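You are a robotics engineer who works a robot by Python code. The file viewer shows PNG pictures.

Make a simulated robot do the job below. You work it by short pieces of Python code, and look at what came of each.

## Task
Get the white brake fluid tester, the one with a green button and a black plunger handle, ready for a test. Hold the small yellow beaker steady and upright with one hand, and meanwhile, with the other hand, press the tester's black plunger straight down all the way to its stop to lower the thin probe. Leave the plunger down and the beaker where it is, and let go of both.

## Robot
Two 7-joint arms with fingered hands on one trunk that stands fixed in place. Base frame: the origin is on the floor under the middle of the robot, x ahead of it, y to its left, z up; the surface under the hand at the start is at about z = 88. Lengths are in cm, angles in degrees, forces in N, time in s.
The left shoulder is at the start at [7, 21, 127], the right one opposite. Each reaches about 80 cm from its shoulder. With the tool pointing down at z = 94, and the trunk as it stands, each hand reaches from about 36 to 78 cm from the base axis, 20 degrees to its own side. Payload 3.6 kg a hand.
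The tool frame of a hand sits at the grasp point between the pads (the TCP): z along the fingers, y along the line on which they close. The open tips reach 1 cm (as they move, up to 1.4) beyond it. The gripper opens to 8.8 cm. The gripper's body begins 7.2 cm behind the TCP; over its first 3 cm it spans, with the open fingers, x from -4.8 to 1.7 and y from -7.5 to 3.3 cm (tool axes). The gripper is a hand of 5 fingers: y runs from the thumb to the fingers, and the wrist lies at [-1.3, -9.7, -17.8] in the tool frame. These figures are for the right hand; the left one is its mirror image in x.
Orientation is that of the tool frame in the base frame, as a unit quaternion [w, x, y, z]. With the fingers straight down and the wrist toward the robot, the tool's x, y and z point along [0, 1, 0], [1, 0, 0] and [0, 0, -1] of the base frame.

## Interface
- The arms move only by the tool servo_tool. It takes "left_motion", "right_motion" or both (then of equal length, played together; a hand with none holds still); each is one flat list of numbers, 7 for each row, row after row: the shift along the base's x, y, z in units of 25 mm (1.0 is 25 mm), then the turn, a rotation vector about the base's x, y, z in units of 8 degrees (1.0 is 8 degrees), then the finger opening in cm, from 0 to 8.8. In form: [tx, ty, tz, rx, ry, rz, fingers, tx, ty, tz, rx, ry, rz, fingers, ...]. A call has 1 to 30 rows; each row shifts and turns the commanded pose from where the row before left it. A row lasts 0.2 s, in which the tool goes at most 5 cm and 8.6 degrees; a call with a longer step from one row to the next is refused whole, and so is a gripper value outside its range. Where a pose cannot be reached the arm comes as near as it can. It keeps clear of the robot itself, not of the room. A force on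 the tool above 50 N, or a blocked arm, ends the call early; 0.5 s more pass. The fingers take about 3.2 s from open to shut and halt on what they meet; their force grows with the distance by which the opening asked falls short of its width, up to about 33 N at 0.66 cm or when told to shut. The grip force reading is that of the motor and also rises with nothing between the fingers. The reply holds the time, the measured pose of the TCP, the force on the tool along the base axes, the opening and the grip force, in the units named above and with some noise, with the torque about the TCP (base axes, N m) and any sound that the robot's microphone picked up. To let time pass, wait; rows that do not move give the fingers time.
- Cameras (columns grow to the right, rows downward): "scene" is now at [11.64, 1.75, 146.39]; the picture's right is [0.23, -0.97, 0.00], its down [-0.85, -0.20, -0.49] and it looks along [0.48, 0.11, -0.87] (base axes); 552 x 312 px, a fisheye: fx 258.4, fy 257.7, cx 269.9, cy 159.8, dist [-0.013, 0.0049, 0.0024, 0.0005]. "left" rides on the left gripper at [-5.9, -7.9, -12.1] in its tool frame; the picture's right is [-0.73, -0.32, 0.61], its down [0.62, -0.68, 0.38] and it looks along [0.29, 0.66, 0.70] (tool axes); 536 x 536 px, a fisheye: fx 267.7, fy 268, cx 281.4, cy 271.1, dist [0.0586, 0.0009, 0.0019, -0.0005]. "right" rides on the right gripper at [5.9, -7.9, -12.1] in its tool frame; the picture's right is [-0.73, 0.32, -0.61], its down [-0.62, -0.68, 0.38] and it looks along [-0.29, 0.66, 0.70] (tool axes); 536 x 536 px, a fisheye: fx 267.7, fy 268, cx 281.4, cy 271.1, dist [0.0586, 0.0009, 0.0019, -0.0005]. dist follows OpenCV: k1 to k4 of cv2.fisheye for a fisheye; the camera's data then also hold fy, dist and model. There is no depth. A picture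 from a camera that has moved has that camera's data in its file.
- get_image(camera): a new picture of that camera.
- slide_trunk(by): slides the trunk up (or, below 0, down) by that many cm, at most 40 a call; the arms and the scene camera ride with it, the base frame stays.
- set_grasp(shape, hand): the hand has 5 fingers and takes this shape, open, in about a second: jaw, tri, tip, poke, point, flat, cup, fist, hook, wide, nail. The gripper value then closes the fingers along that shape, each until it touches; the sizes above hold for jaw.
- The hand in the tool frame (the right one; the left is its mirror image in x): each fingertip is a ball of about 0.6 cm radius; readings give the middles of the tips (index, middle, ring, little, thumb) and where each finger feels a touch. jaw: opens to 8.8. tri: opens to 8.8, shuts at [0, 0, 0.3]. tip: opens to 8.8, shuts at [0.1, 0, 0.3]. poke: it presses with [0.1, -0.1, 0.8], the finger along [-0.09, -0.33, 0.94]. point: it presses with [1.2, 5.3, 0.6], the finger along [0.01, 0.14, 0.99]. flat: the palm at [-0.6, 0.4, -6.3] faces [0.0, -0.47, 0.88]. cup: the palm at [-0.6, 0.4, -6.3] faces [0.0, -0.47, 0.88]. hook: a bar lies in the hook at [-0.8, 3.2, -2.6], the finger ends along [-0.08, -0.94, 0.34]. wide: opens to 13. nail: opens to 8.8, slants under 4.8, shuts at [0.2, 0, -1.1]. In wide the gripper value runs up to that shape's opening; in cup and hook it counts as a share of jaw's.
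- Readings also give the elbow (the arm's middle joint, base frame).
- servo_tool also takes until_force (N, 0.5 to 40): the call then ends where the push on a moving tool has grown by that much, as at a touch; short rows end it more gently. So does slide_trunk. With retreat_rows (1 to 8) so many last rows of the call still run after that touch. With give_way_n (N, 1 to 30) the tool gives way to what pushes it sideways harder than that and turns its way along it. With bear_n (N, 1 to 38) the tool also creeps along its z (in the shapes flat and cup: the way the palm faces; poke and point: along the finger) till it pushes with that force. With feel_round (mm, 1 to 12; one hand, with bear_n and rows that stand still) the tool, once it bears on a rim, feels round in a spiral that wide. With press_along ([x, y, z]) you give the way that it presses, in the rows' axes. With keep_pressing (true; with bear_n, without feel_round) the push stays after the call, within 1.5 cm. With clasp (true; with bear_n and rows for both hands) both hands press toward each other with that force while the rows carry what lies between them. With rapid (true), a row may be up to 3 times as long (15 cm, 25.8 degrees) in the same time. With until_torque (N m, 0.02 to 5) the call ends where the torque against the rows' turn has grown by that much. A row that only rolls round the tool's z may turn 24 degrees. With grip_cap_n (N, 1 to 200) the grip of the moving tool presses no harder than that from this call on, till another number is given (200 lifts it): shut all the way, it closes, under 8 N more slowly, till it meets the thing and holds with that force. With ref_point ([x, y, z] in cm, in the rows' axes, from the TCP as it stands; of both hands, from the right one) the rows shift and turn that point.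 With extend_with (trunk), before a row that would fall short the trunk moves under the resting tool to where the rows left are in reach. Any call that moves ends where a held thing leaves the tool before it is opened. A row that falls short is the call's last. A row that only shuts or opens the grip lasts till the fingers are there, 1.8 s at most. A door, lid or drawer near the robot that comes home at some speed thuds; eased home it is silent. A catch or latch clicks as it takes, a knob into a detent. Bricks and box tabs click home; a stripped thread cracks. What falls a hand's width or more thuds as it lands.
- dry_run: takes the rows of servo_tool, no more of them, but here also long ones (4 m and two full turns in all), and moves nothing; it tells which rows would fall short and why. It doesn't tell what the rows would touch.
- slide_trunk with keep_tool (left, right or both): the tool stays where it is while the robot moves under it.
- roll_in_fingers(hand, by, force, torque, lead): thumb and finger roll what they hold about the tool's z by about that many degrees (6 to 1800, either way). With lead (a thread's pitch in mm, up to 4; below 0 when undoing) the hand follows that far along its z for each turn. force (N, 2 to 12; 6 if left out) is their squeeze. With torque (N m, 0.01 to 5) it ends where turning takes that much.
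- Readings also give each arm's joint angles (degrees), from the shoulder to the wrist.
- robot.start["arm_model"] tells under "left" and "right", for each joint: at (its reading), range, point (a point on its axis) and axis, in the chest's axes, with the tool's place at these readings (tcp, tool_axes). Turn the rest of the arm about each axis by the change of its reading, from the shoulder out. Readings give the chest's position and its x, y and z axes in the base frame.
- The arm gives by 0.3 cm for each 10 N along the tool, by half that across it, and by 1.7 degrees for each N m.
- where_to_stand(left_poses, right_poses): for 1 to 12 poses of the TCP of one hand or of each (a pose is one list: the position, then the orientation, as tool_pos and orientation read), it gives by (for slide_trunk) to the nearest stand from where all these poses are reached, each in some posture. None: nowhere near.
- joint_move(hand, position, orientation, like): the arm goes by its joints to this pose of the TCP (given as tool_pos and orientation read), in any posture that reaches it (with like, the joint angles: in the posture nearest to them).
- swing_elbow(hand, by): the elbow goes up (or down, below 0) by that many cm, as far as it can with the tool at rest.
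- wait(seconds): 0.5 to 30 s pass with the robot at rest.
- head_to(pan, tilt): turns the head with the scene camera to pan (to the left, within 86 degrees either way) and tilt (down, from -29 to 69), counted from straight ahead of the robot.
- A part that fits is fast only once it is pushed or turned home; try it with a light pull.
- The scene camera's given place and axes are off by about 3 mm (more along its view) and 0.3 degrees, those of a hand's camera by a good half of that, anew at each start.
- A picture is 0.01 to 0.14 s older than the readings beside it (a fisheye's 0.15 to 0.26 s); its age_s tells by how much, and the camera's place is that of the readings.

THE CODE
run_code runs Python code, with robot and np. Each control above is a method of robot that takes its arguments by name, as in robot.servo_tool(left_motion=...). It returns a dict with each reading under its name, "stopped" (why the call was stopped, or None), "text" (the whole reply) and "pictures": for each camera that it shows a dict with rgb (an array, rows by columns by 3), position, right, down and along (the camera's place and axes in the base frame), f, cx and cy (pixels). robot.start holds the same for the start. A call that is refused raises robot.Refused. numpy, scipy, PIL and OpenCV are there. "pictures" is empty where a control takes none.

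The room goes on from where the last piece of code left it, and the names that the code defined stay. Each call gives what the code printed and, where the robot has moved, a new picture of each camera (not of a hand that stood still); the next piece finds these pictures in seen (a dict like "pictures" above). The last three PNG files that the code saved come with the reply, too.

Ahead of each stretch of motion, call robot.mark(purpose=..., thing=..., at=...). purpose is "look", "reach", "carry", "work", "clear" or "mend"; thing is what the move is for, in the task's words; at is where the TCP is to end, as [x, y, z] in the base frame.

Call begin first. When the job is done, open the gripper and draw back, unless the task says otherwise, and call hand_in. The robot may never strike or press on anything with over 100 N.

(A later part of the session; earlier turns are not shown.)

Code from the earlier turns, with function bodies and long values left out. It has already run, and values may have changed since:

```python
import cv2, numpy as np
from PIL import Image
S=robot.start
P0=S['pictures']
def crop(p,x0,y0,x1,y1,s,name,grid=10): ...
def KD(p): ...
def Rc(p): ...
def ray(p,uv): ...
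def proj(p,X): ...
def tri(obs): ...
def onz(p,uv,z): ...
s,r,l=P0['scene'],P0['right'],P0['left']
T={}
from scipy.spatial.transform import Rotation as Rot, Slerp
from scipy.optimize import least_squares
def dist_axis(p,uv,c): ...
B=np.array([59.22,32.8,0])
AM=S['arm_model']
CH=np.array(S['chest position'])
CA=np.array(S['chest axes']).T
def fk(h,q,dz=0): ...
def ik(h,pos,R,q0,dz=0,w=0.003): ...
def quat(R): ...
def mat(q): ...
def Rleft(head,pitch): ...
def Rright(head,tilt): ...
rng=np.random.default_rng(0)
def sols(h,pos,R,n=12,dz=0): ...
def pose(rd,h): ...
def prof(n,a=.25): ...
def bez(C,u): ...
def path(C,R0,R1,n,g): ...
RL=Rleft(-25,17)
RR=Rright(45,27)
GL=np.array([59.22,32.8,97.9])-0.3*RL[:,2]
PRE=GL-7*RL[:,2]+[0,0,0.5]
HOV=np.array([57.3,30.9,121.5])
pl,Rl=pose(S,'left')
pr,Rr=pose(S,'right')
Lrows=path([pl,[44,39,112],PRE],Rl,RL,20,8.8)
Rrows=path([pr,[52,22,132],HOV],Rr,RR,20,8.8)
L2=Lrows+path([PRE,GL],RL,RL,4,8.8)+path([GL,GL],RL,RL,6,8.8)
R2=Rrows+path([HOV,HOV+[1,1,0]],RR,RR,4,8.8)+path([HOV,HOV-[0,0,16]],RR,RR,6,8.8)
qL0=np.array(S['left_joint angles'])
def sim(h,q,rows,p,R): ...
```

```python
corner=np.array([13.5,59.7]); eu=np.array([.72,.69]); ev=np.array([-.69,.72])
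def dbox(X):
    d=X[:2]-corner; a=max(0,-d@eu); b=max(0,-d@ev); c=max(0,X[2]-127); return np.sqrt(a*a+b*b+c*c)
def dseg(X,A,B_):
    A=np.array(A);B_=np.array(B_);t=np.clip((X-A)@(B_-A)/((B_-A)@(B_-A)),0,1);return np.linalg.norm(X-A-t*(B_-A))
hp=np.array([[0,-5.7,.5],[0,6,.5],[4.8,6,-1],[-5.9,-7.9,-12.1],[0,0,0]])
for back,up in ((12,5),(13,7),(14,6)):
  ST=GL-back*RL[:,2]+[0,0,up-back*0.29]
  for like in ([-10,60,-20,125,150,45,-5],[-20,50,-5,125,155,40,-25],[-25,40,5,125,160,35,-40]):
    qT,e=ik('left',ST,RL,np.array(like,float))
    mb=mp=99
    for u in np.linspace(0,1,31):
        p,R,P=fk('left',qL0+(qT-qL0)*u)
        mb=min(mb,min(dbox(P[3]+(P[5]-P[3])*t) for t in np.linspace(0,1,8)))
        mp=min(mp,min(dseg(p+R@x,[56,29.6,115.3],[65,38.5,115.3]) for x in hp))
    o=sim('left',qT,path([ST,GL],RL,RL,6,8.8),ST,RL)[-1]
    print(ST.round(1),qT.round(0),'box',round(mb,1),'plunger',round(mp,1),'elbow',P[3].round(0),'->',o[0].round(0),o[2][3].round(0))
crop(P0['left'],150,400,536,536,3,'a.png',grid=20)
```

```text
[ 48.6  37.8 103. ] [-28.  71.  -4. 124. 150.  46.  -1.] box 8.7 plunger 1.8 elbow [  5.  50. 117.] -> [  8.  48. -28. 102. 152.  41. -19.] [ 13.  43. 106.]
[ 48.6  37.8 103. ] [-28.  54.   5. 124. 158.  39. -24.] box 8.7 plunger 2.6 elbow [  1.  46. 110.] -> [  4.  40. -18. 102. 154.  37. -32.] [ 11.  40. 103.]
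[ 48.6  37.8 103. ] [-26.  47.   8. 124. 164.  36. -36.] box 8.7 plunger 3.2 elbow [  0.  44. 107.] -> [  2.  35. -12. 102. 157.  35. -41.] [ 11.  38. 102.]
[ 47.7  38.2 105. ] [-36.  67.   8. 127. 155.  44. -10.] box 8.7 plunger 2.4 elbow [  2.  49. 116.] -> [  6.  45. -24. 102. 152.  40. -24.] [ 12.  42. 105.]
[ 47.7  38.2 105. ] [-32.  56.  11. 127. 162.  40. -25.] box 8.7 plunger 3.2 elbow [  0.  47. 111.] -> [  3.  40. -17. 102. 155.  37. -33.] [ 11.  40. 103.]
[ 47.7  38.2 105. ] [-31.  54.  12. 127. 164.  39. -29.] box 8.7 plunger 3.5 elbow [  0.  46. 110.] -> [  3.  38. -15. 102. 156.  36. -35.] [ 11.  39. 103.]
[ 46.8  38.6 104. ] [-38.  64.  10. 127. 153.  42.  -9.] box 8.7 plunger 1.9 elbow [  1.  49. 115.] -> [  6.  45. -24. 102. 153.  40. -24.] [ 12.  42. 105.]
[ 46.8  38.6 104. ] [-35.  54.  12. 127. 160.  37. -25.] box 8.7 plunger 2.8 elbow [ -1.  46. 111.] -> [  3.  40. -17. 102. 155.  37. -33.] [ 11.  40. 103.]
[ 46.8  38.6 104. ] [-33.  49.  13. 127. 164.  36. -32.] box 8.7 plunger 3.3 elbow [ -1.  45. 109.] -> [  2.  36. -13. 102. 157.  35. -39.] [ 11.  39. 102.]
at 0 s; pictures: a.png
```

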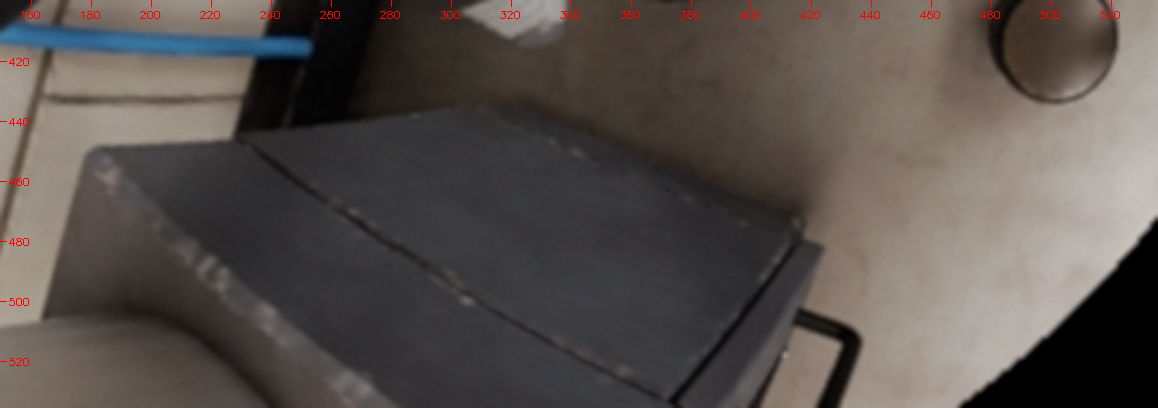

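```python
from scipy.optimize import minimize
def evalq(qT):
    mb=mp=99;L=0;pp=None;A=0
    for u in np.linspace(0,1,13):
        p,R,P=fk('left',qL0+(qT-qL0)*u)
        mb=min(mb,min(dbox(P[3]+(P[5]-P[3])*t) for t in (0,.15,.3,.5,.7)))
        mp=min(mp,min(dseg(p+R@x,[56,29.6,115.3],[65,38.5,115.3]) for x in hp))
        if pp is not None: L+=np.linalg.norm(p-pp)
        pp=p
    return mb,mp,L,p,R,P
res=[]
for head in (-25,-12,0):
 for pitch in (17,35,50):
  for ST in ([42,37,108],[46,37,106],[42,37,115],[46,33,108]):
   for like in ([-20,80,-20,130,140,40,10],[-30,55,5,130,155,35,-25],[20,90,-60,130,130,45,30]):
    qT,e=ik('left',np.array(ST,float),Rleft(head,pitch),np.array(like,float))
    if e>.1 or qT[5]<15: continue
    mb,mp,L,p,R,P=evalq(qT); res.append((min(mb,mp+3),head,pitch,ST,qT.round(0),round(mb,1),round(mp,1),round(L,1),P[3].round(0)))
for x in sorted(res,key=lambda x:-x[0])[:14]: print(x[1:])
for head,pitch in ((-25,17),(-35,20),(-10,20)):
  for mid in ([44,39,112],[36,44,108],[45,30,120]):
    R1=Rleft(head,pitch); pre=GL-7*R1[:,2]
    rows=path([pl,mid,pre],Rl,R1,24,8.8)+path([pre,GL],R1,R1,5,8.8)
    print(head,pitch,mid,robot.dry_run(left_motion=rows)['text'].split('\n')[0][:190])
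```

```text
(-25, 17, [42, 37, 108], array([ 18., 102., -65., 140., 144.,  63.,  26.]), np.float64(11.1), np.float64(9.0), np.float64(41.2), array([  7.,  52., 131.]))
(-25, 35, [42, 37, 108], array([-23., 130., -28., 144., 164.,  64.,  36.]), np.float64(20.2), np.float64(6.3), np.float64(44.7), array([ 17.,  45., 143.]))
(-25, 35, [42, 37, 108], array([-23., 131., -28., 144., 164.,  64.,  36.]), np.float64(20.2), np.float64(6.3), np.float64(44.7), array([ 17.,  45., 143.]))
(-12, 17, [42, 37, 108], array([ 18.,  93., -62., 144., 154.,  81.,  15.]), np.float64(9.3), np.float64(8.6), np.float64(45.1), array([  9.,  52., 127.]))
(-25, 17, [46, 37, 106], array([ 19.,  93., -61., 132., 148.,  59.,  19.]), np.float64(9.2), np.float64(7.9), np.float64(43.5), array([  9.,  52., 127.]))
(-25, 17, [46, 33, 108], array([ 21.,  89., -59., 139., 154.,  66.,   9.]), np.float64(8.9), np.float64(5.9), np.float64(43.7), array([  9.,  52., 125.]))
(-12, 17, [46, 37, 106], array([ 21.,  85., -60., 135., 156.,  77.,  10.]), np.float64(8.8), np.float64(7.1), np.float64(47.0), array([ 10.,  51., 123.]))
(0, 17, [42, 37, 108], array([-25.,  40.,   2., 144., 149.,  77., -34.]), np.float64(8.7), np.float64(7.1), np.float64(57.5), array([ -0.,  41., 105.]))
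(0, 17, [42, 37, 108], array([-25.,  48.,  -1., 144., 149.,  81., -27.]), np.float64(8.7), np.float64(6.9), np.float64(56.7), array([  1.,  44., 107.]))
(0, 50, [46, 37, 106], array([  18.,  -23.,   28.,  134.,  142.,   81., -128.]), np.float64(8.6), np.float64(10.1), np.float64(83.6), array([ 18.,  10., 100.]))
(0, 50, [46, 37, 106], array([  18.,  -23.,   28.,  134.,  142.,   81., -128.]), np.float64(8.6), np.float64(10.1), np.float64(83.6), array([ 18.,  10., 100.]))
(0, 50, [46, 37, 106], array([  18.,  -23.,   28.,  134.,  142.,   81., -128.]), np.float64(8.6), np.float64(10.1), np.float64(83.6), array([ 18.,  10., 100.]))
(0, 35, [46, 37, 106], array([ -3.,   8.,  11., 137., 156.,  81., -85.]), np.float64(8.6), np.float64(5.6), np.float64(66.2), array([ 8., 26., 97.]))
(0, 35, [46, 37, 106], array([ -3.,   8.,  11., 137., 156.,  81., -85.]), np.float64(8.6), np.float64(5.6), np.float64(66.2), array([ 8., 26., 97.]))
-25 17 [44, 39, 112] left hand would fall short: row 23, 25, 26, 27, 28, 29 (row 23: joint 1 at its end (1 is at the shoulder); short by 0.6 cm and 2.0 degrees; another posture of the arm reaches the last pose; 
-25 17 [36, 44, 108] every row is in reach
-25 17 [45, 30, 120] every row is in reach
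-35 20 [44, 39, 112] every row is in reach
-35 20 [36, 44, 108] every row is in reach
-35 20 [45, 30, 120] left hand would fall short: row 26, 27, 28, 29 (row 26: joint 1 at its end (1 is at the shoulder); short by 1.0 cm and 0.0 degrees; another posture of the arm reaches the last pose; with ext
-10 20 [44, 39, 112] every row is in reach
-10 20 [36, 44, 108] every row is in reach
-10 20 [45, 30, 120] every row is in reach
at 0 s; pictures: scene
```

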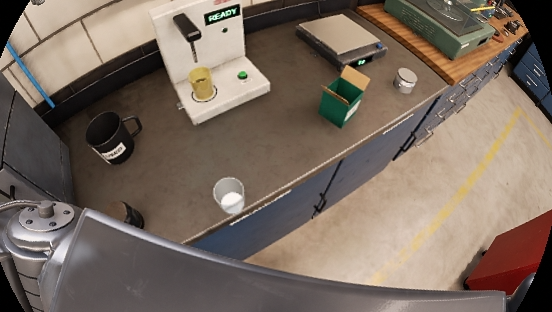

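```python
robot.mark(purpose='look',thing='brake fluid tester and the room beside it',at=[59.2,32.8,100])
rd=robot.head_to(pan=56,tilt=38)
s1=robot.get_image(camera='scene')['pictures']['scene']
print({a:b for a,b in s1.items() if a!='rgb'})
crop(s1,0,0,300,312,4,'a.png',grid=20)
```

```text
{'position': array([ 10.01,   7.4 , 149.39]), 'right': array([ 0.829, -0.559, -0.   ]), 'down': array([-0.345, -0.512, -0.787]), 'along': array([ 0.44 ,  0.653, -0.617]), 'f': 258.4, 'cx': 269.9, 'cy': 159.8, 'fy': 257.7, 'dist': array([-0.013,  0.005,  0.002,  0.001]), 'model': 'fisheye', 'age_s': 0.181}
at 2 s; pictures: scene, a.png
```

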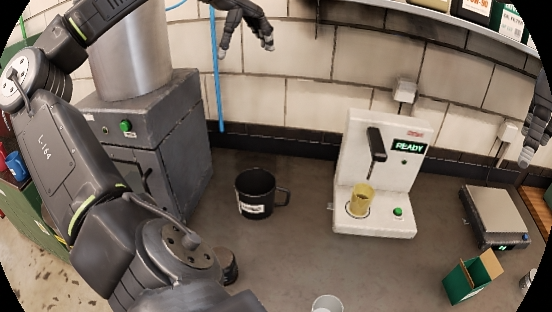

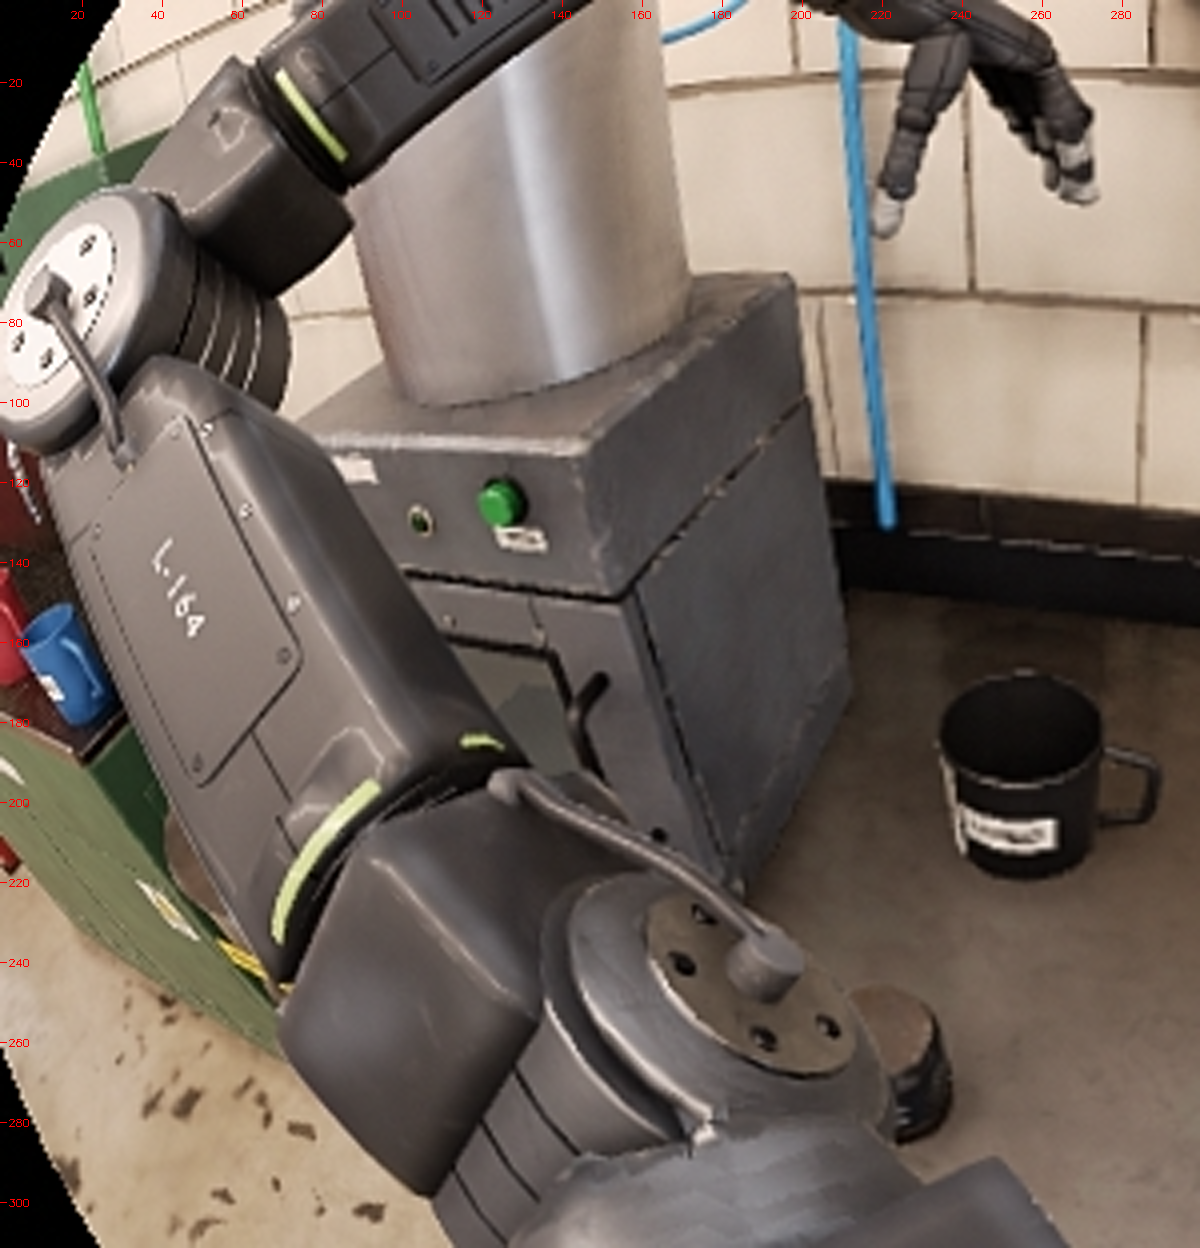

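```python
print('back top',tri([(s1,(197,68)),(l,(183,450))]))
print('back seam',tri([(s1,(201,99)),(l,(228,446))]))
print('back bot',tri([(s1,(212,170)),(l,(320,436))]))
X,e=tri([(s1,(157,148)),(l,(374,533))]);print('front seam',X,e)
print('front bot',tri([(s1,(186,222)),(l,(417,473))]))
print('front top',dist_axis(s1,(146,111),X))
def onplane(p,uv,X0,n):
    o,d=ray(p,uv); return o+d*((X0-o)@n)/(d@n)
n45=np.array([.707,.707,0])
print('button',onplane(s1,(123,125),X-1.0*n45,n45),'handle top',onplane(s1,(143,178),X-5*n45,n45),onplane(s1,(150,168),X-1.5*n45,n45),'top left',onplane(s1,(72,105),X,n45))
print('tank',[onz(s1,uv,124).round(1) for uv in ((100,97),(130,98),(171,78))])
print(proj(s1,[[-3.1,45.9,142.5]]), proj(s1,np.array([-3.1,45.9,142.5])+np.outer([-6,-5,5,6],AM['left']['axis'][3])))
print(proj(s1,[T['rim'],T['ring'],T['button'],T['plfront top']]))
crop(s1,320,100,440,245,7,'a.png')
```

```text
back top (array([ 32.132,  76.127, 127.974]), array([0.544, 0.544]))
back seam (array([ 33.023,  78.925, 116.859]), array([0.549, 0.549]))
back bot (array([31.853, 76.088, 90.523]), array([0.441, 0.441]))
front seam [ 14.182  59.532 117.003] [0.466 0.466]
front bot (array([15.112, 59.305, 89.651]), array([0.353, 0.353]))
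front top (np.float64(0.5673952196814877), array([ 13.616,  59.571, 127.002]))
button [  7.724  64.576 123.416] handle top [  8.166  58.478 111.478] [ 10.668  60.925 111.726] top left [ -5.25   78.963 128.104]
tank [array([  2.1,  89.9, 124. ]), array([ 11.4,  79.3, 124. ]), array([ 25.7,  86.1, 124. ])]
[[33.395 88.7  ]] [[  4.121  71.153]
 [  9.349  74.338]
 [ 54.258 100.777]
 [ 58.084 102.953]]
[[365.397 190.048]
 [359.154 207.349]
 [399.832 208.846]
 [382.183 153.956]]
at 2 s; pictures: a.png
```

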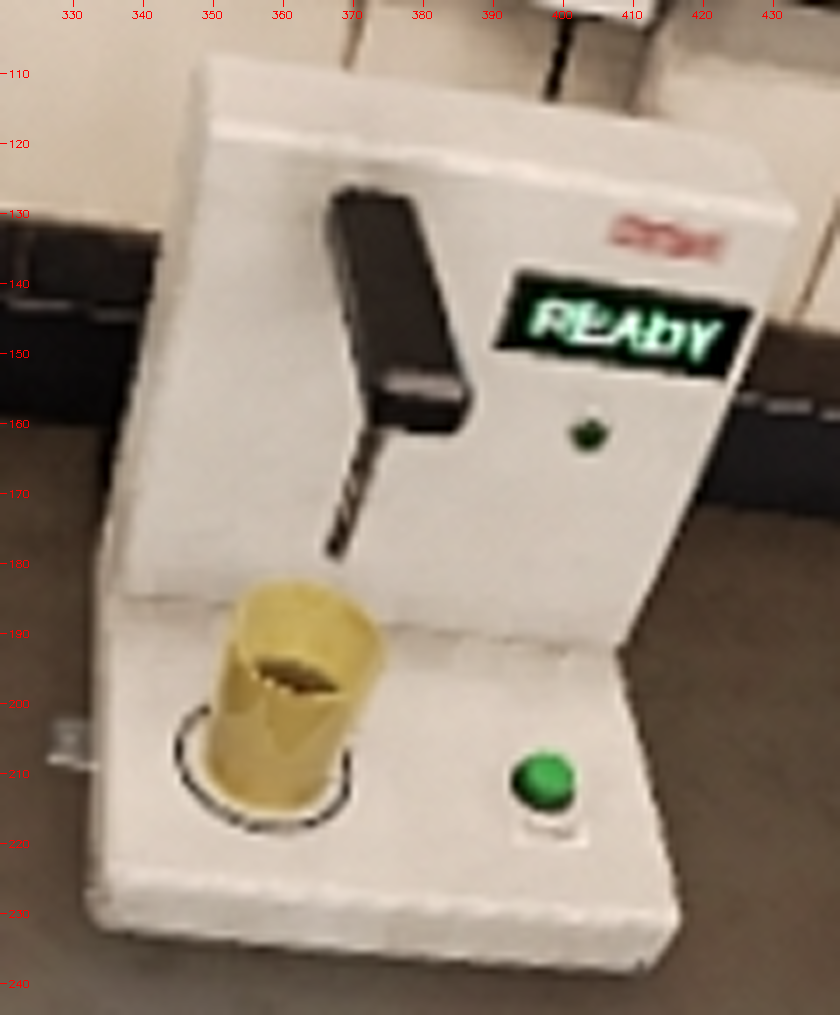

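```python
for head,pitch in ((-28,17),(-22,17),(-16,17)):
  for mid in ([44,39,112],[40,40,112],[40,36,114],[42,34,116],[44,33,118],[38,42,110]):
    R1=Rleft(head,pitch); pre=GL-7*R1[:,2]+[0,0,.5]
    rows=path([pl,mid,pre],Rl,R1,22,8.8)+path([pre,GL],R1,R1,4,8.8)+path([GL,pre-2*R1[:,2]],R1,R1,4,8.8)
    print(head,pitch,mid,robot.dry_run(left_motion=rows)['text'].split('\n')[0][:150])
d=robot.dry_run(left_motion=rows);print({k:v for k,v in d.items() if k!='pictures'})
```

```text
-28 17 [44, 39, 112] every row is in reach
-28 17 [40, 40, 112] every row is in reach
-28 17 [40, 36, 114] left hand would fall short: row 23, 24, 25, 26 (row 23: joint 1 at its end (1 is at the shoulder); short by 1.3 cm and 0.0 degrees; another posture of
-28 17 [42, 34, 116] left hand would fall short: row 23, 24, 25, 26 (row 23: joint 1 at its end (1 is at the shoulder); short by 1.5 cm and 0.0 degrees; another posture of
-28 17 [44, 33, 118] left hand would fall short: row 23, 24, 25, 26 (row 23: joint 1 at its end (1 is at the shoulder); short by 1.5 cm and 0.0 degrees; another posture of
-28 17 [38, 42, 110] every row is in reach
-22 17 [44, 39, 112] left hand would fall short: row 21, 23, 24, 25, 26 (row 21: joint 1, 5, 6 at its end (1 is at the shoulder); short by 0.4 cm and 1.0 degrees; another 
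-22 17 [40, 40, 112] left hand would fall short: row 21, 22, 23, 24, 25, 26 (row 21: joint 1, 5, 6 at its end (1 is at the shoulder); short by 0.4 cm and 1.0 degrees; anot
-22 17 [40, 36, 114] left hand would fall short: row 21, 22, 23, 24, 25, 26 (row 21: joint 1, 5, 6 at its end (1 is at the shoulder); short by 0.4 cm and 1.0 degrees; anot
-22 17 [42, 34, 116] left hand would fall short: row 21, 22, 23, 24, 25, 26 (row 21: joint 1, 5, 6 at its end (1 is at the shoulder); short by 0.4 cm and 1.0 degrees; anot
-22 17 [44, 33, 118] left hand would fall short: row 21, 22, 23, 24, 25, 26 (row 21: joint 1, 5, 6 at its end (1 is at the shoulder); short by 0.4 cm and 1.0 degrees; anot
-22 17 [38, 42, 110] every row is in reach
-16 17 [44, 39, 112] left hand would fall short: row 20, 21, 23, 24, 25, 26 (row 20: joint 1, 5, 6 at its end (1 is at the shoulder); short by 1.0 cm and 3.0 degrees; anot
-16 17 [40, 40, 112] left hand would fall short: row 20, 21, 23, 24, 25, 26 (row 20: joint 1, 5, 6 at its end (1 is at the shoulder); short by 0.9 cm and 2.0 degrees; anot
-16 17 [40, 36, 114] left hand would fall short: row 20, 21, 23, 24, 25, 26 (row 20: joint 1, 5, 6 at its end (1 is at the shoulder); short by 1.1 cm and 3.0 degrees; anot
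-16 17 [42, 34, 116] every row is in reach
-16 17 [44, 33, 118] every row is in reach
-16 17 [38, 42, 110] every row is in reach
{'stopped': None, 'text': 'every row is in reach\nleft fingertips at the last pose, as now bent (base frame): [[52.3, 39.8, 101.7], [52.0, 40.0, 100.3], [51.3, 40.2, 99.1], [49.4, 40.5, 98.3], [49.3, 30.3, 101.2]]', 'every row is in reach': '', 'left fingertips at the last pose, as now bent (base frame)': [[52.3, 39.8, 101.7], [52.0, 40.0, 100.3], [51.3, 40.2, 99.1], [49.4, 40.5, 98.3], [49.3, 30.3, 101.2]]}
at 2 s; pictures: scene
```

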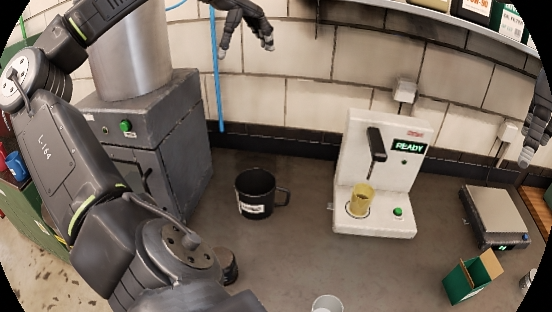

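```python
res=[]
for head,pitch in ((-25,17),(-35,17),(-35,30),(-45,25)):
  for ST in ([42,37,108],[44,39,107],[46,37,106],[46,40,106],[49,37,103]):
   for like in ([0,70,-35,130,145,45,10],[20,70,-55,130,145,50,20],[-15,50,-5,125,-23,-42,150]):
    qT,e=ik('left',np.array(ST,float),Rleft(head,pitch),np.array(like,float))
    if e>.1 or qT[1]>80: continue
    mb,mp,L,p,R,P=evalq(qT); res.append((mp,head,pitch,ST,qT.round(0).tolist(),float(round(mb,1)),float(round(mp,1)),float(round(L+np.linalg.norm(p-GL),1)),P[3].round(0).tolist()))
for x in sorted(res,key=lambda x:-x[0])[:30]: print(x[1:])
```

```text
(-35, 30, [49, 37, 103], [-31.0, 71.0, 8.0, 124.0, -2.0, -37.0, 146.0], 8.7, 13.3, 59.0, [4.0, 50.0, 117.0])
(-25, 17, [49, 37, 103], [-25.0, 52.0, 4.0, 124.0, -21.0, -39.0, 153.0], 8.7, 13.2, 60.7, [2.0, 45.0, 109.0])
(-35, 17, [49, 37, 103], [-30.0, 57.0, 8.0, 120.0, -17.0, -25.0, 154.0], 8.7, 11.6, 61.9, [1.0, 47.0, 112.0])
(-25, 17, [46, 37, 106], [-35.0, 52.0, 14.0, 132.0, -16.0, -41.0, 149.0], 8.7, 11.5, 61.8, [-1.0, 46.0, 111.0])
(-25, 17, [46, 40, 106], [-39.0, 53.0, 20.0, 129.0, -12.0, -35.0, 149.0], 8.7, 11.0, 62.4, [-2.0, 46.0, 111.0])
(-45, 25, [49, 37, 103], [-37.0, 72.0, 12.0, 118.0, -8.0, -18.0, 152.0], 8.7, 10.8, 62.3, [4.0, 50.0, 118.0])
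(-25, 17, [44, 39, 107], [-43.0, 50.0, 24.0, 134.0, -11.0, -37.0, 147.0], 8.7, 10.2, 64.5, [-4.0, 45.0, 112.0])
(-35, 30, [46, 37, 106], [-44.0, 64.0, 26.0, 132.0, 8.0, -38.0, 133.0], 8.7, 10.1, 59.3, [0.0, 49.0, 117.0])
(-25, 17, [42, 37, 108], [-47.0, 47.0, 26.0, 140.0, -12.0, -40.0, 145.0], 8.7, 9.9, 67.1, [-6.0, 44.0, 112.0])
(-35, 17, [46, 40, 106], [-46.0, 58.0, 26.0, 124.0, -9.0, -21.0, 150.0], 8.8, 9.7, 63.8, [-2.0, 48.0, 115.0])
(-35, 17, [46, 37, 106], [-42.0, 57.0, 21.0, 128.0, -11.0, -26.0, 149.0], 8.8, 9.7, 62.8, [-2.0, 47.0, 113.0])
(-35, 30, [46, 40, 106], [-50.0, 64.0, 33.0, 128.0, 13.0, -32.0, 130.0], 8.7, 9.5, 60.8, [-1.0, 49.0, 118.0])
(-35, 17, [44, 39, 107], [-51.0, 55.0, 31.0, 129.0, -7.0, -22.0, 147.0], 8.7, 8.6, 65.6, [-4.0, 47.0, 115.0])
(-35, 30, [44, 39, 107], [-54.0, 60.0, 37.0, 133.0, 15.0, -34.0, 127.0], 8.8, 8.5, 62.6, [-3.0, 49.0, 117.0])
(-35, 30, [42, 37, 108], [-55.0, 57.0, 39.0, 139.0, 15.0, -38.0, 125.0], 8.8, 8.2, 64.5, [-4.0, 48.0, 117.0])
(-45, 25, [46, 40, 106], [-62.0, 69.0, 40.0, 121.0, 4.0, -12.0, 143.0], 8.7, 8.1, 64.6, [-0.0, 50.0, 121.0])
(-45, 25, [46, 37, 106], [-55.0, 68.0, 33.0, 125.0, 4.0, -18.0, 140.0], 8.7, 8.0, 62.6, [0.0, 50.0, 119.0])
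(-35, 17, [42, 37, 108], [-55.0, 52.0, 33.0, 136.0, -6.0, -25.0, 145.0], 8.7, 7.9, 67.6, [-6.0, 46.0, 115.0])
(-45, 25, [44, 39, 107], [-66.0, 65.0, 45.0, 126.0, 11.0, -14.0, 134.0], 8.7, 6.8, 65.8, [-2.0, 50.0, 121.0])
(-45, 25, [42, 37, 108], [-66.0, 60.0, 46.0, 133.0, 18.0, -18.0, 126.0], 8.8, 5.9, 67.1, [-5.0, 49.0, 120.0])
at 2 s; pictures: none, as the robot has not moved
```

```python
RL=Rleft(-31,21)
GL=np.array([59.22,32.8,97.7])-0.25*RL[:,2]
PRE=GL-7.5*RL[:,2]+[0,0,.4]
for like in ([-15,50,-5,115,-23,-35,150],[-10,58,-15,115,-20,-35,155]):
    qT,e=ik('left',PRE,RL,np.array(like,float)); print(PRE,qT.round(0),e,evalq(qT)[:3])
    for u in np.linspace(0,1,11):
        p,R,P=fk('left',qL0+(qT-qL0)*u); print('  ',p.round(1),R[:,2].round(2),'elbow',P[3].round(0),'wrist',P[5].round(0),'little',(p+R@[4.8,6,-1]).round(0),'cam',(p+R@hp[3]).round(0))
    o=sim('left',qT,path([PRE,GL],RL,RL,6,8.8),PRE,RL)[-1]; print('->',o[0].round(0),o[2][3].round(0))
```

```text
[ 53.018  36.526 100.877] [-13.  57.  -7. 114. -14. -34. 149.] 0.0005512188803145091 (np.float64(8.642180135064555), np.float64(13.17461785291212), np.float64(52.30606413354461))
   [ 32.4  47.4 138.5] [-0.  0. -1.] elbow [ -3.  46. 143.] wrist [ 23.  49. 156.] little [ 38.  52. 140.] cam [ 24.  41. 151.]
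   [ 37.2  49.5 134.1] [-0.   -0.01 -1.  ] elbow [  0.  48. 141.] wrist [ 27.  49. 152.] little [ 42.  55. 135.] cam [ 31.  42. 146.]
   [ 41.7  50.8 129.5] [ 0.04 -0.02 -1.  ] elbow [  3.  49. 139.] wrist [ 31.  49. 147.] little [ 46.  57. 130.] cam [ 36.  43. 142.]
   [ 45.8  51.3 124.8] [ 0.12 -0.04 -0.99] elbow [  6.  51. 136.] wrist [ 35.  48. 142.] little [ 49.  58. 126.] cam [ 40.  43. 137.]
   [ 49.3  51.  120.3] [ 0.22 -0.06 -0.97] elbow [  8.  51. 132.] wrist [ 37.  48. 136.] little [ 51.  58. 121.] cam [ 44.  42. 132.]
   [ 52.2  49.9 116. ] [ 0.35 -0.11 -0.93] elbow [ 10.  52. 129.] wrist [ 38.  46. 130.] little [ 53.  58. 117.] cam [ 46.  42. 128.]
   [ 54.2  48.1 112. ] [ 0.47 -0.17 -0.87] elbow [ 10.  52. 125.] wrist [ 39.  45. 125.] little [ 55.  56. 112.] cam [ 47.  40. 123.]
   [ 55.3  45.6 108.5] [ 0.59 -0.25 -0.77] elbow [ 10.  51. 121.] wrist [ 38.  43. 119.] little [ 56.  53. 108.] cam [ 47.  39. 120.]
   [ 55.4  42.7 105.4] [ 0.68 -0.33 -0.65] elbow [ 10.  50. 117.] wrist [ 37.  41. 115.] little [ 56.  50. 104.] cam [ 46.  37. 116.]
   [ 54.6  39.7 102.9] [ 0.76 -0.41 -0.51] elbow [  8.  49. 113.] wrist [ 36.  39. 110.] little [ 55.  47. 100.] cam [ 44.  36. 113.]
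   [ 53.   36.5 100.9] [ 0.8  -0.48 -0.36] elbow [  6.  47. 110.] wrist [ 33.  37. 106.] little [54. 43. 97.] cam [ 41.  34. 111.]
-> [  5.  46. -20. 102. -16. -34. 143.] [ 12.  43. 106.]
[ 53.018  36.526 100.877] [-11.  62. -11. 114. -18. -35. 157.] 0.0002141533884036165 (np.float64(8.665078365038225), np.float64(13.370362698517306), np.float64(53.178170296890194))
   [ 32.4  47.4 138.5] [-0.  0. -1.] elbow [ -3.  46. 143.] wrist [ 23.  49. 156.] little [ 38.  52. 140.] cam [ 24.  41. 151.]
   [ 37.   49.7 134.1] [-0.01 -0.01 -1.  ] elbow [  0.  48. 141.] wrist [ 27.  49. 152.] little [ 42.  56. 135.] cam [ 31.  42. 146.]
   [ 41.3  51.4 129.5] [ 0.03 -0.01 -1.  ] elbow [  3.  49. 139.] wrist [ 31.  49. 147.] little [ 45.  58. 131.] cam [ 36.  43. 142.]
   [ 45.3  52.2 124.9] [ 0.12 -0.02 -0.99] elbow [  6.  51. 136.] wrist [ 34.  49. 142.] little [ 48.  59. 126.] cam [ 40.  43. 137.]
   [ 48.8  52.2 120.5] [ 0.22 -0.03 -0.97] elbow [  8.  51. 133.] wrist [ 37.  48. 136.] little [ 50.  60. 122.] cam [ 44.  43. 132.]
   [ 51.7  51.3 116.2] [ 0.35 -0.07 -0.93] elbow [  9.  52. 130.] wrist [ 38.  47. 130.] little [ 52.  59. 117.] cam [ 46.  42. 128.]
   [ 53.8  49.5 112.3] [ 0.48 -0.12 -0.87] elbow [ 10.  52. 126.] wrist [ 39.  45. 125.] little [ 54.  57. 112.] cam [ 47.  41. 124.]
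   [ 55.   46.9 108.7] [ 0.6  -0.2  -0.77] elbow [ 10.  51. 122.] wrist [ 38.  43. 120.] little [ 55.  55. 108.] cam [ 47.  40. 120.]
   [ 55.3  43.7 105.6] [ 0.7  -0.29 -0.65] elbow [ 10.  51. 118.] wrist [ 37.  41. 115.] little [ 55.  51. 104.] cam [ 46.  38. 116.]
   [ 54.6  40.2 103. ] [ 0.76 -0.39 -0.51] elbow [  9.  49. 115.] wrist [ 36.  39. 110.] little [ 55.  47. 100.] cam [ 44.  36. 113.]
   [ 53.   36.5 100.9] [ 0.8  -0.48 -0.36] elbow [  7.  48. 112.] wrist [ 33.  37. 106.] little [54. 43. 97.] cam [ 41.  34. 111.]
-> [  7.  49. -24. 102. -18. -35. 148.] [ 12.  44. 107.]
at 2 s; pictures: none, as the robot has not moved
```

```python
ST=np.array([49.6,37.3,103.])
qT,e=ik('left',ST,RL,np.array([-20,56,-3,122,-15,-35,152.]))
mt=min(dseg(fk('left',qL0+(qT-qL0)*u)[0]+fk('left',qL0+(qT-qL0)*u)[1]@x,[61.2,44.1,90],[61.2,44.1,118]) for u in np.linspace(0,1,41) for x in ([-2,6.2,.9],[0,0,1],[4.8,6.2,0]))
print(qT.round(0),e,mt)
assert mt>4
robot.mark(purpose='reach',thing='small yellow beaker',at=GL.round(1).tolist())
rd=robot.joint_move(hand='left',position=ST.tolist(),orientation=quat(RL),like=qT.tolist())
print(rd['text'])
```

```text
[-27.  61.   5. 122. -13. -34. 152.] 0.0005722461539473878 2.809775036193886
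Traceback (most recent call last):
  File "code13", line 6, in <module>
    assert mt>4
           ^^^^
AssertionError
at 2 s; pictures: none, as the robot has not moved
```

```python
def mtow(qT):
    m=99
    for u in np.linspace(0,1,41):
        p,R,P=fk('left',qL0+(qT-qL0)*u)
        m=min(m,*[dseg(p+R@x,[61.2,44.1,90],[61.2,44.1,118]) for x in ([-2,6.2,.9],[0,0,1],[4.8,6.2,0])])
    return m
for ST in ([49.6,37.3,103],[49.5,35.5,102.5],[48,36,103],[48,35,103],[47,36,103],[49,34,102]):
  for like in ([-20,56,-3,122,-15,-35,152.],[-20,45,3,122,-15,-35,140.]):
    qT,e=ik('left',np.array(ST),RL,np.array(like)); ev_=evalq(qT)
    print(ST,qT.round(0),round(mtow(qT),1),np.round(ev_[:3],1),ev_[5][3].round(0),sim('left',qT,path([ST,GL],RL,RL,6,8.8),np.array(ST),RL)[-1][2][3].round(0))
```

```text
[49.6, 37.3, 103] [-27.  61.   5. 122. -13. -34. 152.] 2.8 [ 8.7 13.1 48.5] [  3.  48. 113.] [ 12.  43. 105.]
[49.6, 37.3, 103] [-25.  54.   8. 122.  -7. -33. 140.] 1.8 [ 8.8 11.5 47.8] [  2.  46. 110.] [ 11.  41. 104.]
[49.5, 35.5, 102.5] [-24.  59.   1. 123. -15. -37. 151.] 2.7 [ 8.7 13.2 49.7] [  3.  47. 111.] [ 12.  43. 105.]
[49.5, 35.5, 102.5] [-23.  52.   4. 123.  -9. -36. 139.] 1.9 [ 8.7 11.7 48.8] [  2.  45. 109.] [ 11.  41. 104.]
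[48, 36, 103] [-30.  59.   7. 126. -15. -36. 151.] 2.9 [ 8.7 12.8 48.8] [  2.  47. 112.] [ 12.  42. 105.]
[48, 36, 103] [-29.  52.   9. 126.  -9. -35. 140.] 2.3 [ 8.7 11.3 48.1] [  1.  46. 110.] [ 11.  41. 104.]
[48, 35, 103] [-29.  58.   4. 127. -16. -38. 151.] 3.0 [ 8.7 12.9 49.2] [  2.  47. 112.] [ 12.  42. 105.]
[48, 35, 103] [-27.  51.   7. 127. -10. -37. 139.] 2.6 [ 8.7 11.4 48.4] [  1.  45. 109.] [ 11.  41. 104.]
[47, 36, 103] [-34.  58.   9. 127. -15. -36. 151.] 3.0 [ 8.8 12.6 48.8] [  0.  47. 112.] [ 12.  42. 105.]
[47, 36, 103] [-32.  51.  11. 127.  -9. -34. 139.] 2.7 [ 8.7 11.1 48.3] [ -0.  45. 110.] [ 11.  41. 104.]
[49, 34, 102] [-23.  57.  -1. 125. -17. -39. 150.] 2.8 [ 8.7 13.3 50.9] [  3.  47. 110.] [ 12.  43. 105.]
[49, 34, 102] [-23.  50.   3. 125. -11. -37. 139.] 2.2 [ 8.7 11.8 50. ] [  2.  45. 108.] [ 11.  41. 104.]
at 2 s; pictures: none, as the robot has not moved
```

```python
for head,pitch in ((-31,21),(-20,21),(-10,21),(-20,30),(-31,32),(-10,30)):
 for ST in ([49,35.5,103],[47,35,104]):
    R1=Rleft(head,pitch)
    qT,e=ik('left',np.array(ST),R1,np.array([-15,60,-10,122,-20,-40,155.])); ev_=evalq(qT)
    o=sim('left',qT,path([ST,GL],R1,RL,6,8.8),np.array(ST),R1)[-1]
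    print(head,pitch,ST,qT.round(0),round(mtow(qT),1),np.round(ev_[:3],1),ev_[5][3].round(0),o[0].round(0),o[2][3].round(0))
```

```text
-31 21 [49, 35.5, 103] [-26.  63.   1. 125. -18. -39. 158.] 3.4 [ 8.7 13.8 49.6] [  4.  49. 114.] [  7.  48. -23. 102. -17. -34. 146.] [ 12.  43. 106.]
-31 21 [47, 35, 104] [-34.  62.   8. 130. -17. -40. 155.] 3.6 [ 8.7 13.  48.4] [  1.  48. 114.] [  6.  47. -21. 102. -16. -34. 144.] [ 12.  43. 106.]
-20 21 [49, 35.5, 103] [-19.  57.  -6. 128. -20. -55. 155.] 4.9 [ 8.7 12.8 49.2] [  4.  47. 110.] [  7.  49. -23. 102. -17. -34. 147.] [ 12.  43. 106.]
-20 21 [47, 35, 104] [-25.  58.  -2. 133. -21. -57. 156.] 5.6 [ 8.7 13.3 48.3] [  3.  47. 111.] [  7.  48. -23. 102. -17. -34. 146.] [ 12.  43. 106.]
-10 21 [49, 35.5, 103] [-12.  50. -11. 129. -25. -68. 152.] 5.7 [ 8.6 11.7 49.6] [  6.  44. 107.] [  7.  49. -23. 102. -17. -34. 147.] [ 12.  43. 106.]
-10 21 [47, 35, 104] [-16.  51.  -9. 134. -25. -70. 152.] 6.6 [ 8.7 12.4 48.9] [  4.  45. 107.] [  7.  49. -23. 102. -17. -34. 147.] [ 12.  43. 106.]
-20 30 [49, 35.5, 103] [-13.  64. -10. 130.  -8. -63. 149.] 6.2 [ 8.7 12.8 47.5] [  7.  48. 113.] [  6.  48. -22. 102. -17. -34. 146.] [ 12.  43. 106.]
-20 30 [47, 35, 104] [-20.  66.  -5. 135.  -9. -65. 151.] 7.4 [ 8.8 13.6 46.4] [  5.  49. 114.] [  6.  48. -22. 102. -17. -34. 145.] [ 12.  43. 106.]
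-31 32 [49, 35.5, 103] [-21.  76.  -5. 128.  -5. -48. 153.] 5.2 [ 8.8 13.9 47.9] [  7.  51. 119.] [  6.  48. -22. 102. -17. -34. 145.] [ 12.  43. 106.]
-31 32 [47, 35, 104] [-33.  72.   8. 132.  -3. -49. 148.] 5.4 [ 8.7 14.2 45.8] [  4.  50. 118.] [  5.  46. -19. 102. -15. -33. 141.] [ 12.  42. 105.]
-10 30 [49, 35.5, 103] [ -6.  54. -14. 130. -13. -76. 145.] 6.9 [ 8.6 11.6 47.8] [  8.  46. 108.] [  6.  48. -22. 102. -17. -34. 145.] [ 12.  43. 106.]
-10 30 [47, 35, 104] [-10.  56. -12. 135. -13. -79. 146.] 8.1 [ 8.6 12.7 46.8] [  7.  46. 109.] [  6.  48. -22. 102. -17. -34. 146.] [ 12.  43. 106.]
at 2 s; pictures: none, as the robot has not moved
```

```python
ST=np.array([49.5,36,103.]); R1=Rleft(-21,29)
qT,e=ik('left',ST,R1,np.array([-15,60,-10,122,-20,-40,155.])); print(qT.round(0),mtow(qT))
robot.mark(purpose='reach',thing='small yellow beaker',at=GL.round(1).tolist())
rd=robot.joint_move(hand='left',position=ST.tolist(),orientation=quat(R1),like=qT.tolist())
print(rd['text'])
```

```text
[-14.  65.  -9. 128.  -9. -59. 150.] 5.772480139300154
clock: 5.1
left_tool_pos: [49.6, 35.99, 103.08]
left_orientation: [0.497, 0.158, 0.848, -0.094]
left_wrist_force: [0.2, 0.4, 0.5]
left_wrist_torque: [-0.01, 0.0, -0.01]
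left_finger_gap: 8.77
left_grasp_force: 0.1
left_shape: jaw
left_fingertips: [[-0.47, 4.84, 0.19], [0.94, 5.08, 0.28], [2.35, 5.03, 0.01], [3.6, 4.8, -1.56], [-0.01, -5.01, 0.08]]
left_joint angles: [-15.1, 63.7, -7.0, 129.0, -7.9, -59.5, 148.0]
left_elbow: [6.24, 48.31, 112.69]
right_tool_pos: [40.93, 4.24, 140.23]
right_orientation: [0.0, 0.707, 0.707, -0.002]
right_wrist_force: [0.6, 0.1, 0.4]
right_wrist_torque: [-0.02, 0.03, 0.0]
right_finger_gap: 8.78
right_grasp_force: 0.1
right_shape: jaw
right_fingertips: [[0.54, 4.82, 0.15], [-0.92, 5.0, 0.27], [-2.28, 5.0, -0.01], [-3.62, 4.8, -1.65], [-0.01, -5.03, 0.08]]
right_joint angles: [155.1, 11.6, -105.6, 91.7, -62.4, 80.7, -106.0]
right_elbow: [20.78, -24.47, 154.56]
trunk travel left (down, up): [-80.6, 13.4]
chest position: [0.15, 0.26, 127.05]
chest axes: [[1.0, 0.0, -0.0016], [0.0, 1.0, -0.0014], [0.0016, 0.0014, 1.0]]
head pan, tilt: [56.0, 38.0]
at 5 s; pictures: scene, left
```

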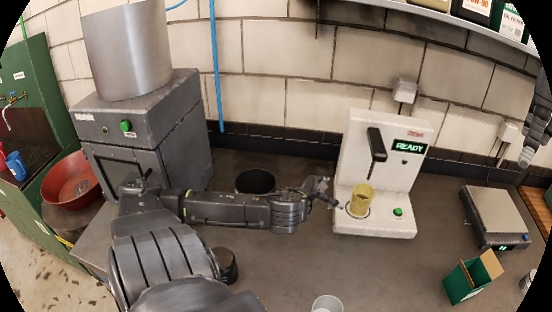

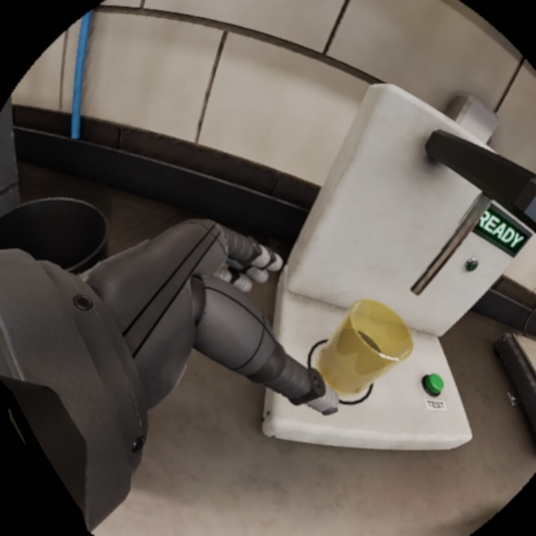

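```python
l1=seen['left']; s2=seen['scene']
def circ(c,rad,z): 
    a=np.linspace(0,2*np.pi,40); return np.c_[c[0]+rad*np.cos(a),c[1]+rad*np.sin(a),np.full(40,z)]
def over(p,x0,y0,x1,y1,sc,name,Xs):
    crop(p,x0,y0,x1,y1,sc,name,grid=10 if sc>=5 else 20); im=np.array(Image.open(name))
    for X in Xs:
        for u,v in proj(p,X): cv2.circle(im,(int((u-x0+.5)*sc),int((v-y0+.5)*sc)),1,(0,0,255),-1)
    Image.fromarray(im).save(name)
over(l1,290,275,460,425,6,'a.png',[circ(B,3.2,100.7),circ(B,3.85,93.15),circ(B,2.7,93.15)])
over(l1,400,115,536,300,5,'b.png',[np.linspace([59.22,32.8,104.7],[59.22,32.8,114],10),np.linspace(T['plfront top'],T['plback top'],12)])
```

```text
at 5 s; pictures: a.png, b.png
```

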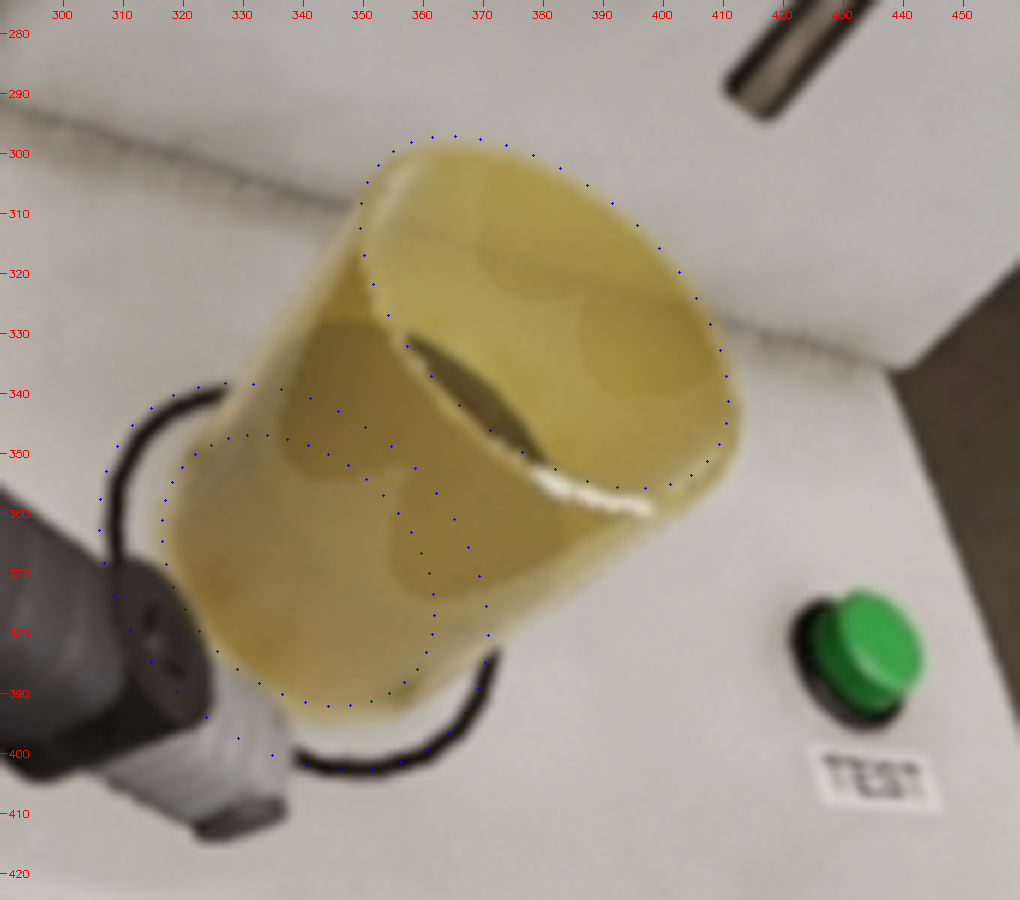

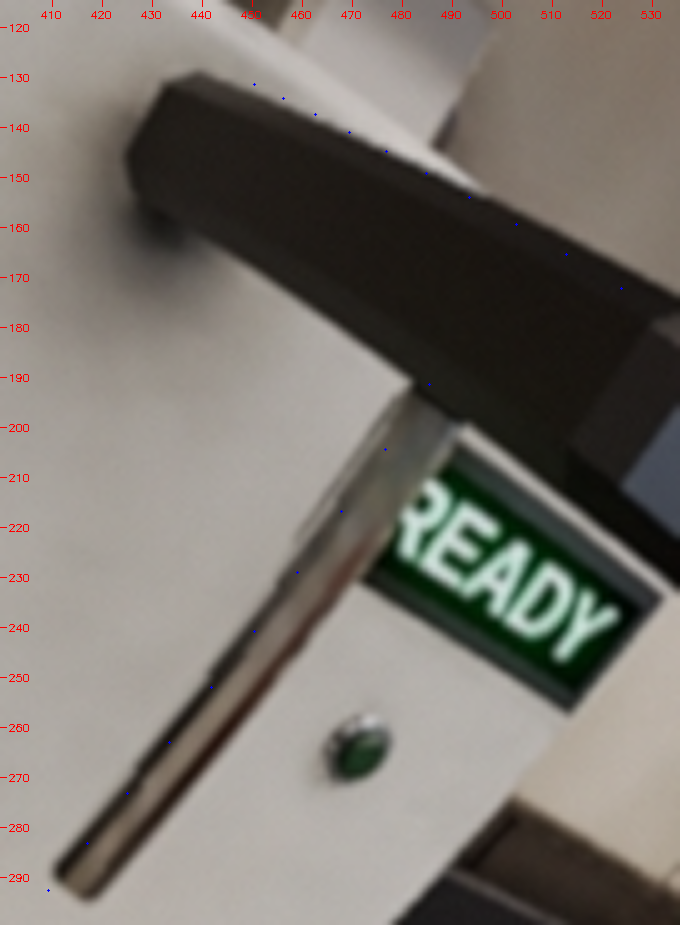

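```python
B=np.array([59.15,32.67,0]); GL=B+[0,0,97.7]-0.25*RL[:,2]
RR=Rot.from_euler('z',49,degrees=True).as_matrix()@Rot.from_euler('x',4,degrees=True).as_matrix()@Rright(0,25)
print('finger dir',RR@[-0.09,-0.33,0.94],'cam',RR@[5.9,-7.9,-12.1])
PP=np.array([58.0,31.45,116.4]); HOV=PP+[0,0,3]-RR@[0.1,-0.1,0.8]
pl,Rl=pose(rd,'left');pr,Rr=pose(rd,'right')
Lrows=path([pl,GL-7*RL[:,2],GL-4*RL[:,2],GL],Rl,RL,16,8.8)
Rrows=path([pr,[54,25,130],HOV],Rr,RR,16,8.8)
d=robot.dry_run(left_motion=Lrows+path([GL,GL],RL,RL,8,8.8),right_motion=Rrows+path([HOV,HOV-[0,0,14]],RR,RR,8,8.8));print(d['text'])
if d['text'].startswith('every row'):
    robot.mark(purpose='reach',thing='black plunger',at=HOV.round(1).tolist())
    rd=robot.set_grasp(shape='poke',hand='right')
    print(rd['right_fingertips'],rd['right_finger_gap'])
    robot.mark(purpose='reach',thing='small yellow beaker (left hand) and black plunger (right hand)',at=GL.round(1).tolist())
    rd=robot.servo_tool(left_motion=Lrows,right_motion=Rrows)
    print(rd['text'],GL,HOV)
```

```text
finger dir [ 0.08   0.061 -0.995] cam [-12.093  -5.751   8.021]
every row is in reach
left fingertips at the last pose, as now bent (base frame): [[61.7, 36.8, 98.1], [61.4, 37.1, 96.8], [60.7, 37.5, 95.6], [58.9, 38.3, 94.9], [56.4, 28.5, 97.7]]
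right fingertips at the last pose, as now bent (base frame): [[60.5, 34.6, 108.1], [61.6, 33.8, 108.0], [62.6, 32.8, 108.1], [63.1, 31.2, 109.4], [54.7, 27.7, 104.0]]
[[0.21, 0.59, 0.38], [-0.8, -0.17, -3.78], [-2.1, -0.59, -4.22], [-3.35, -0.74, -4.62], [0.87, 0.08, -3.35]] 0.01
clock: 11.1
left_tool_pos: [58.96, 32.69, 97.72]
left_orientation: [0.546, 0.217, 0.795, -0.152]
left_wrist_force: [0.8, 0.2, 0.1]
left_wrist_torque: [0.05, -0.02, -0.02]
left_finger_gap: 8.77
left_grasp_force: 0.0
left_shape: jaw
left_fingertips: [[-0.47, 4.84, 0.19], [0.94, 5.08, 0.28], [2.35, 5.03, 0.01], [3.6, 4.8, -1.56], [-0.01, -5.01, 0.08]]
left_joint angles: [5.1, 47.4, -21.1, 103.4, -16.7, -35.3, 144.7]
left_elbow: [11.81, 42.94, 105.76]
right_tool_pos: [57.73, 31.06, 120.09]
right_orientation: [0.042, 0.35, 0.911, 0.215]
right_wrist_force: [0.1, -0.6, -0.1]
right_wrist_torque: [0.0, 0.02, -0.02]
right_finger_gap: 0.01
right_grasp_force: 0.1
right_shape: poke
right_fingertips: [[0.24, 0.0, 0.31], [-0.76, -0.35, -4.07], [-2.14, -0.52, -4.55], [-3.16, -0.65, -5.14], [0.45, -0.33, -3.5]]
right_joint angles: [100.4, -17.5, -95.3, 51.6, -107.0, 32.1, -140.9]
right_elbow: [35.06, -9.27, 131.81]
left joints allow a turn about the tool's z of: [320.0, -120.0]
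right joints allow a turn about the tool's z of: [30.0, 0.0]
trunk travel left (down, up): [-80.6, 13.4]
chest position: [0.34, 0.27, 127.04]
chest axes: [[1.0, 0.0, -0.0026], [0.0, 1.0, -0.0019], [0.0026, 0.0019, 1.0]]
head pan, tilt: [56.0, 38.0] [58.95 32.79 97.79] [ 57.953  31.163 120.158]
at 11 s; pictures: scene, right, left
```

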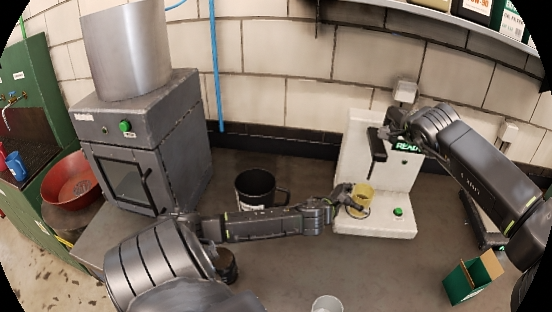

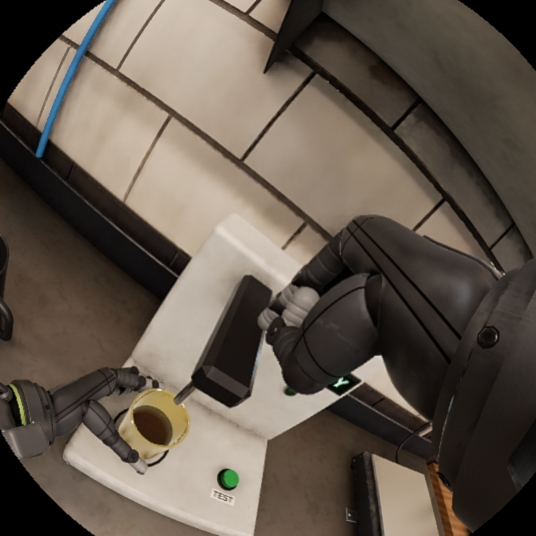

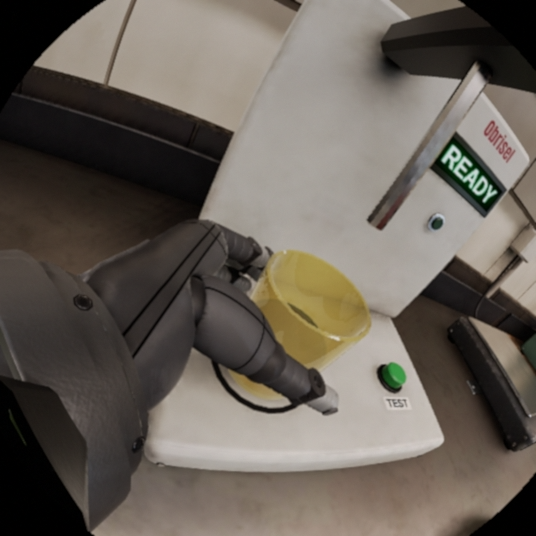

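```python
l2=seen['left']; r2=seen['right']; s3=seen['scene']
pl,Rl=pose(rd,'left');pr,Rr=pose(rd,'right')
tips=pl+np.array(rd['left_fingertips'])@Rl.T
over(l2,200,230,400,430,5,'a.png',[circ(B,3.25,100.7),circ(B,3.85,93.1),tips])
over(r2,100,260,320,490,5,'b.png',[circ(B,3.25,100.7),tips,np.linspace(PP,PP+[0,0,3],4),np.linspace(T['plfront top'],T['plback top'],12)])
print('probe tip',tri([(l1,(414,291.5)),(l2,(375,224)),(r2,(177,401))]))
```

```text
probe tip (array([ 58.999,  32.428, 105.116]), array([0.131, 0.053, 0.084]))
at 11 s; pictures: a.png, b.png
```

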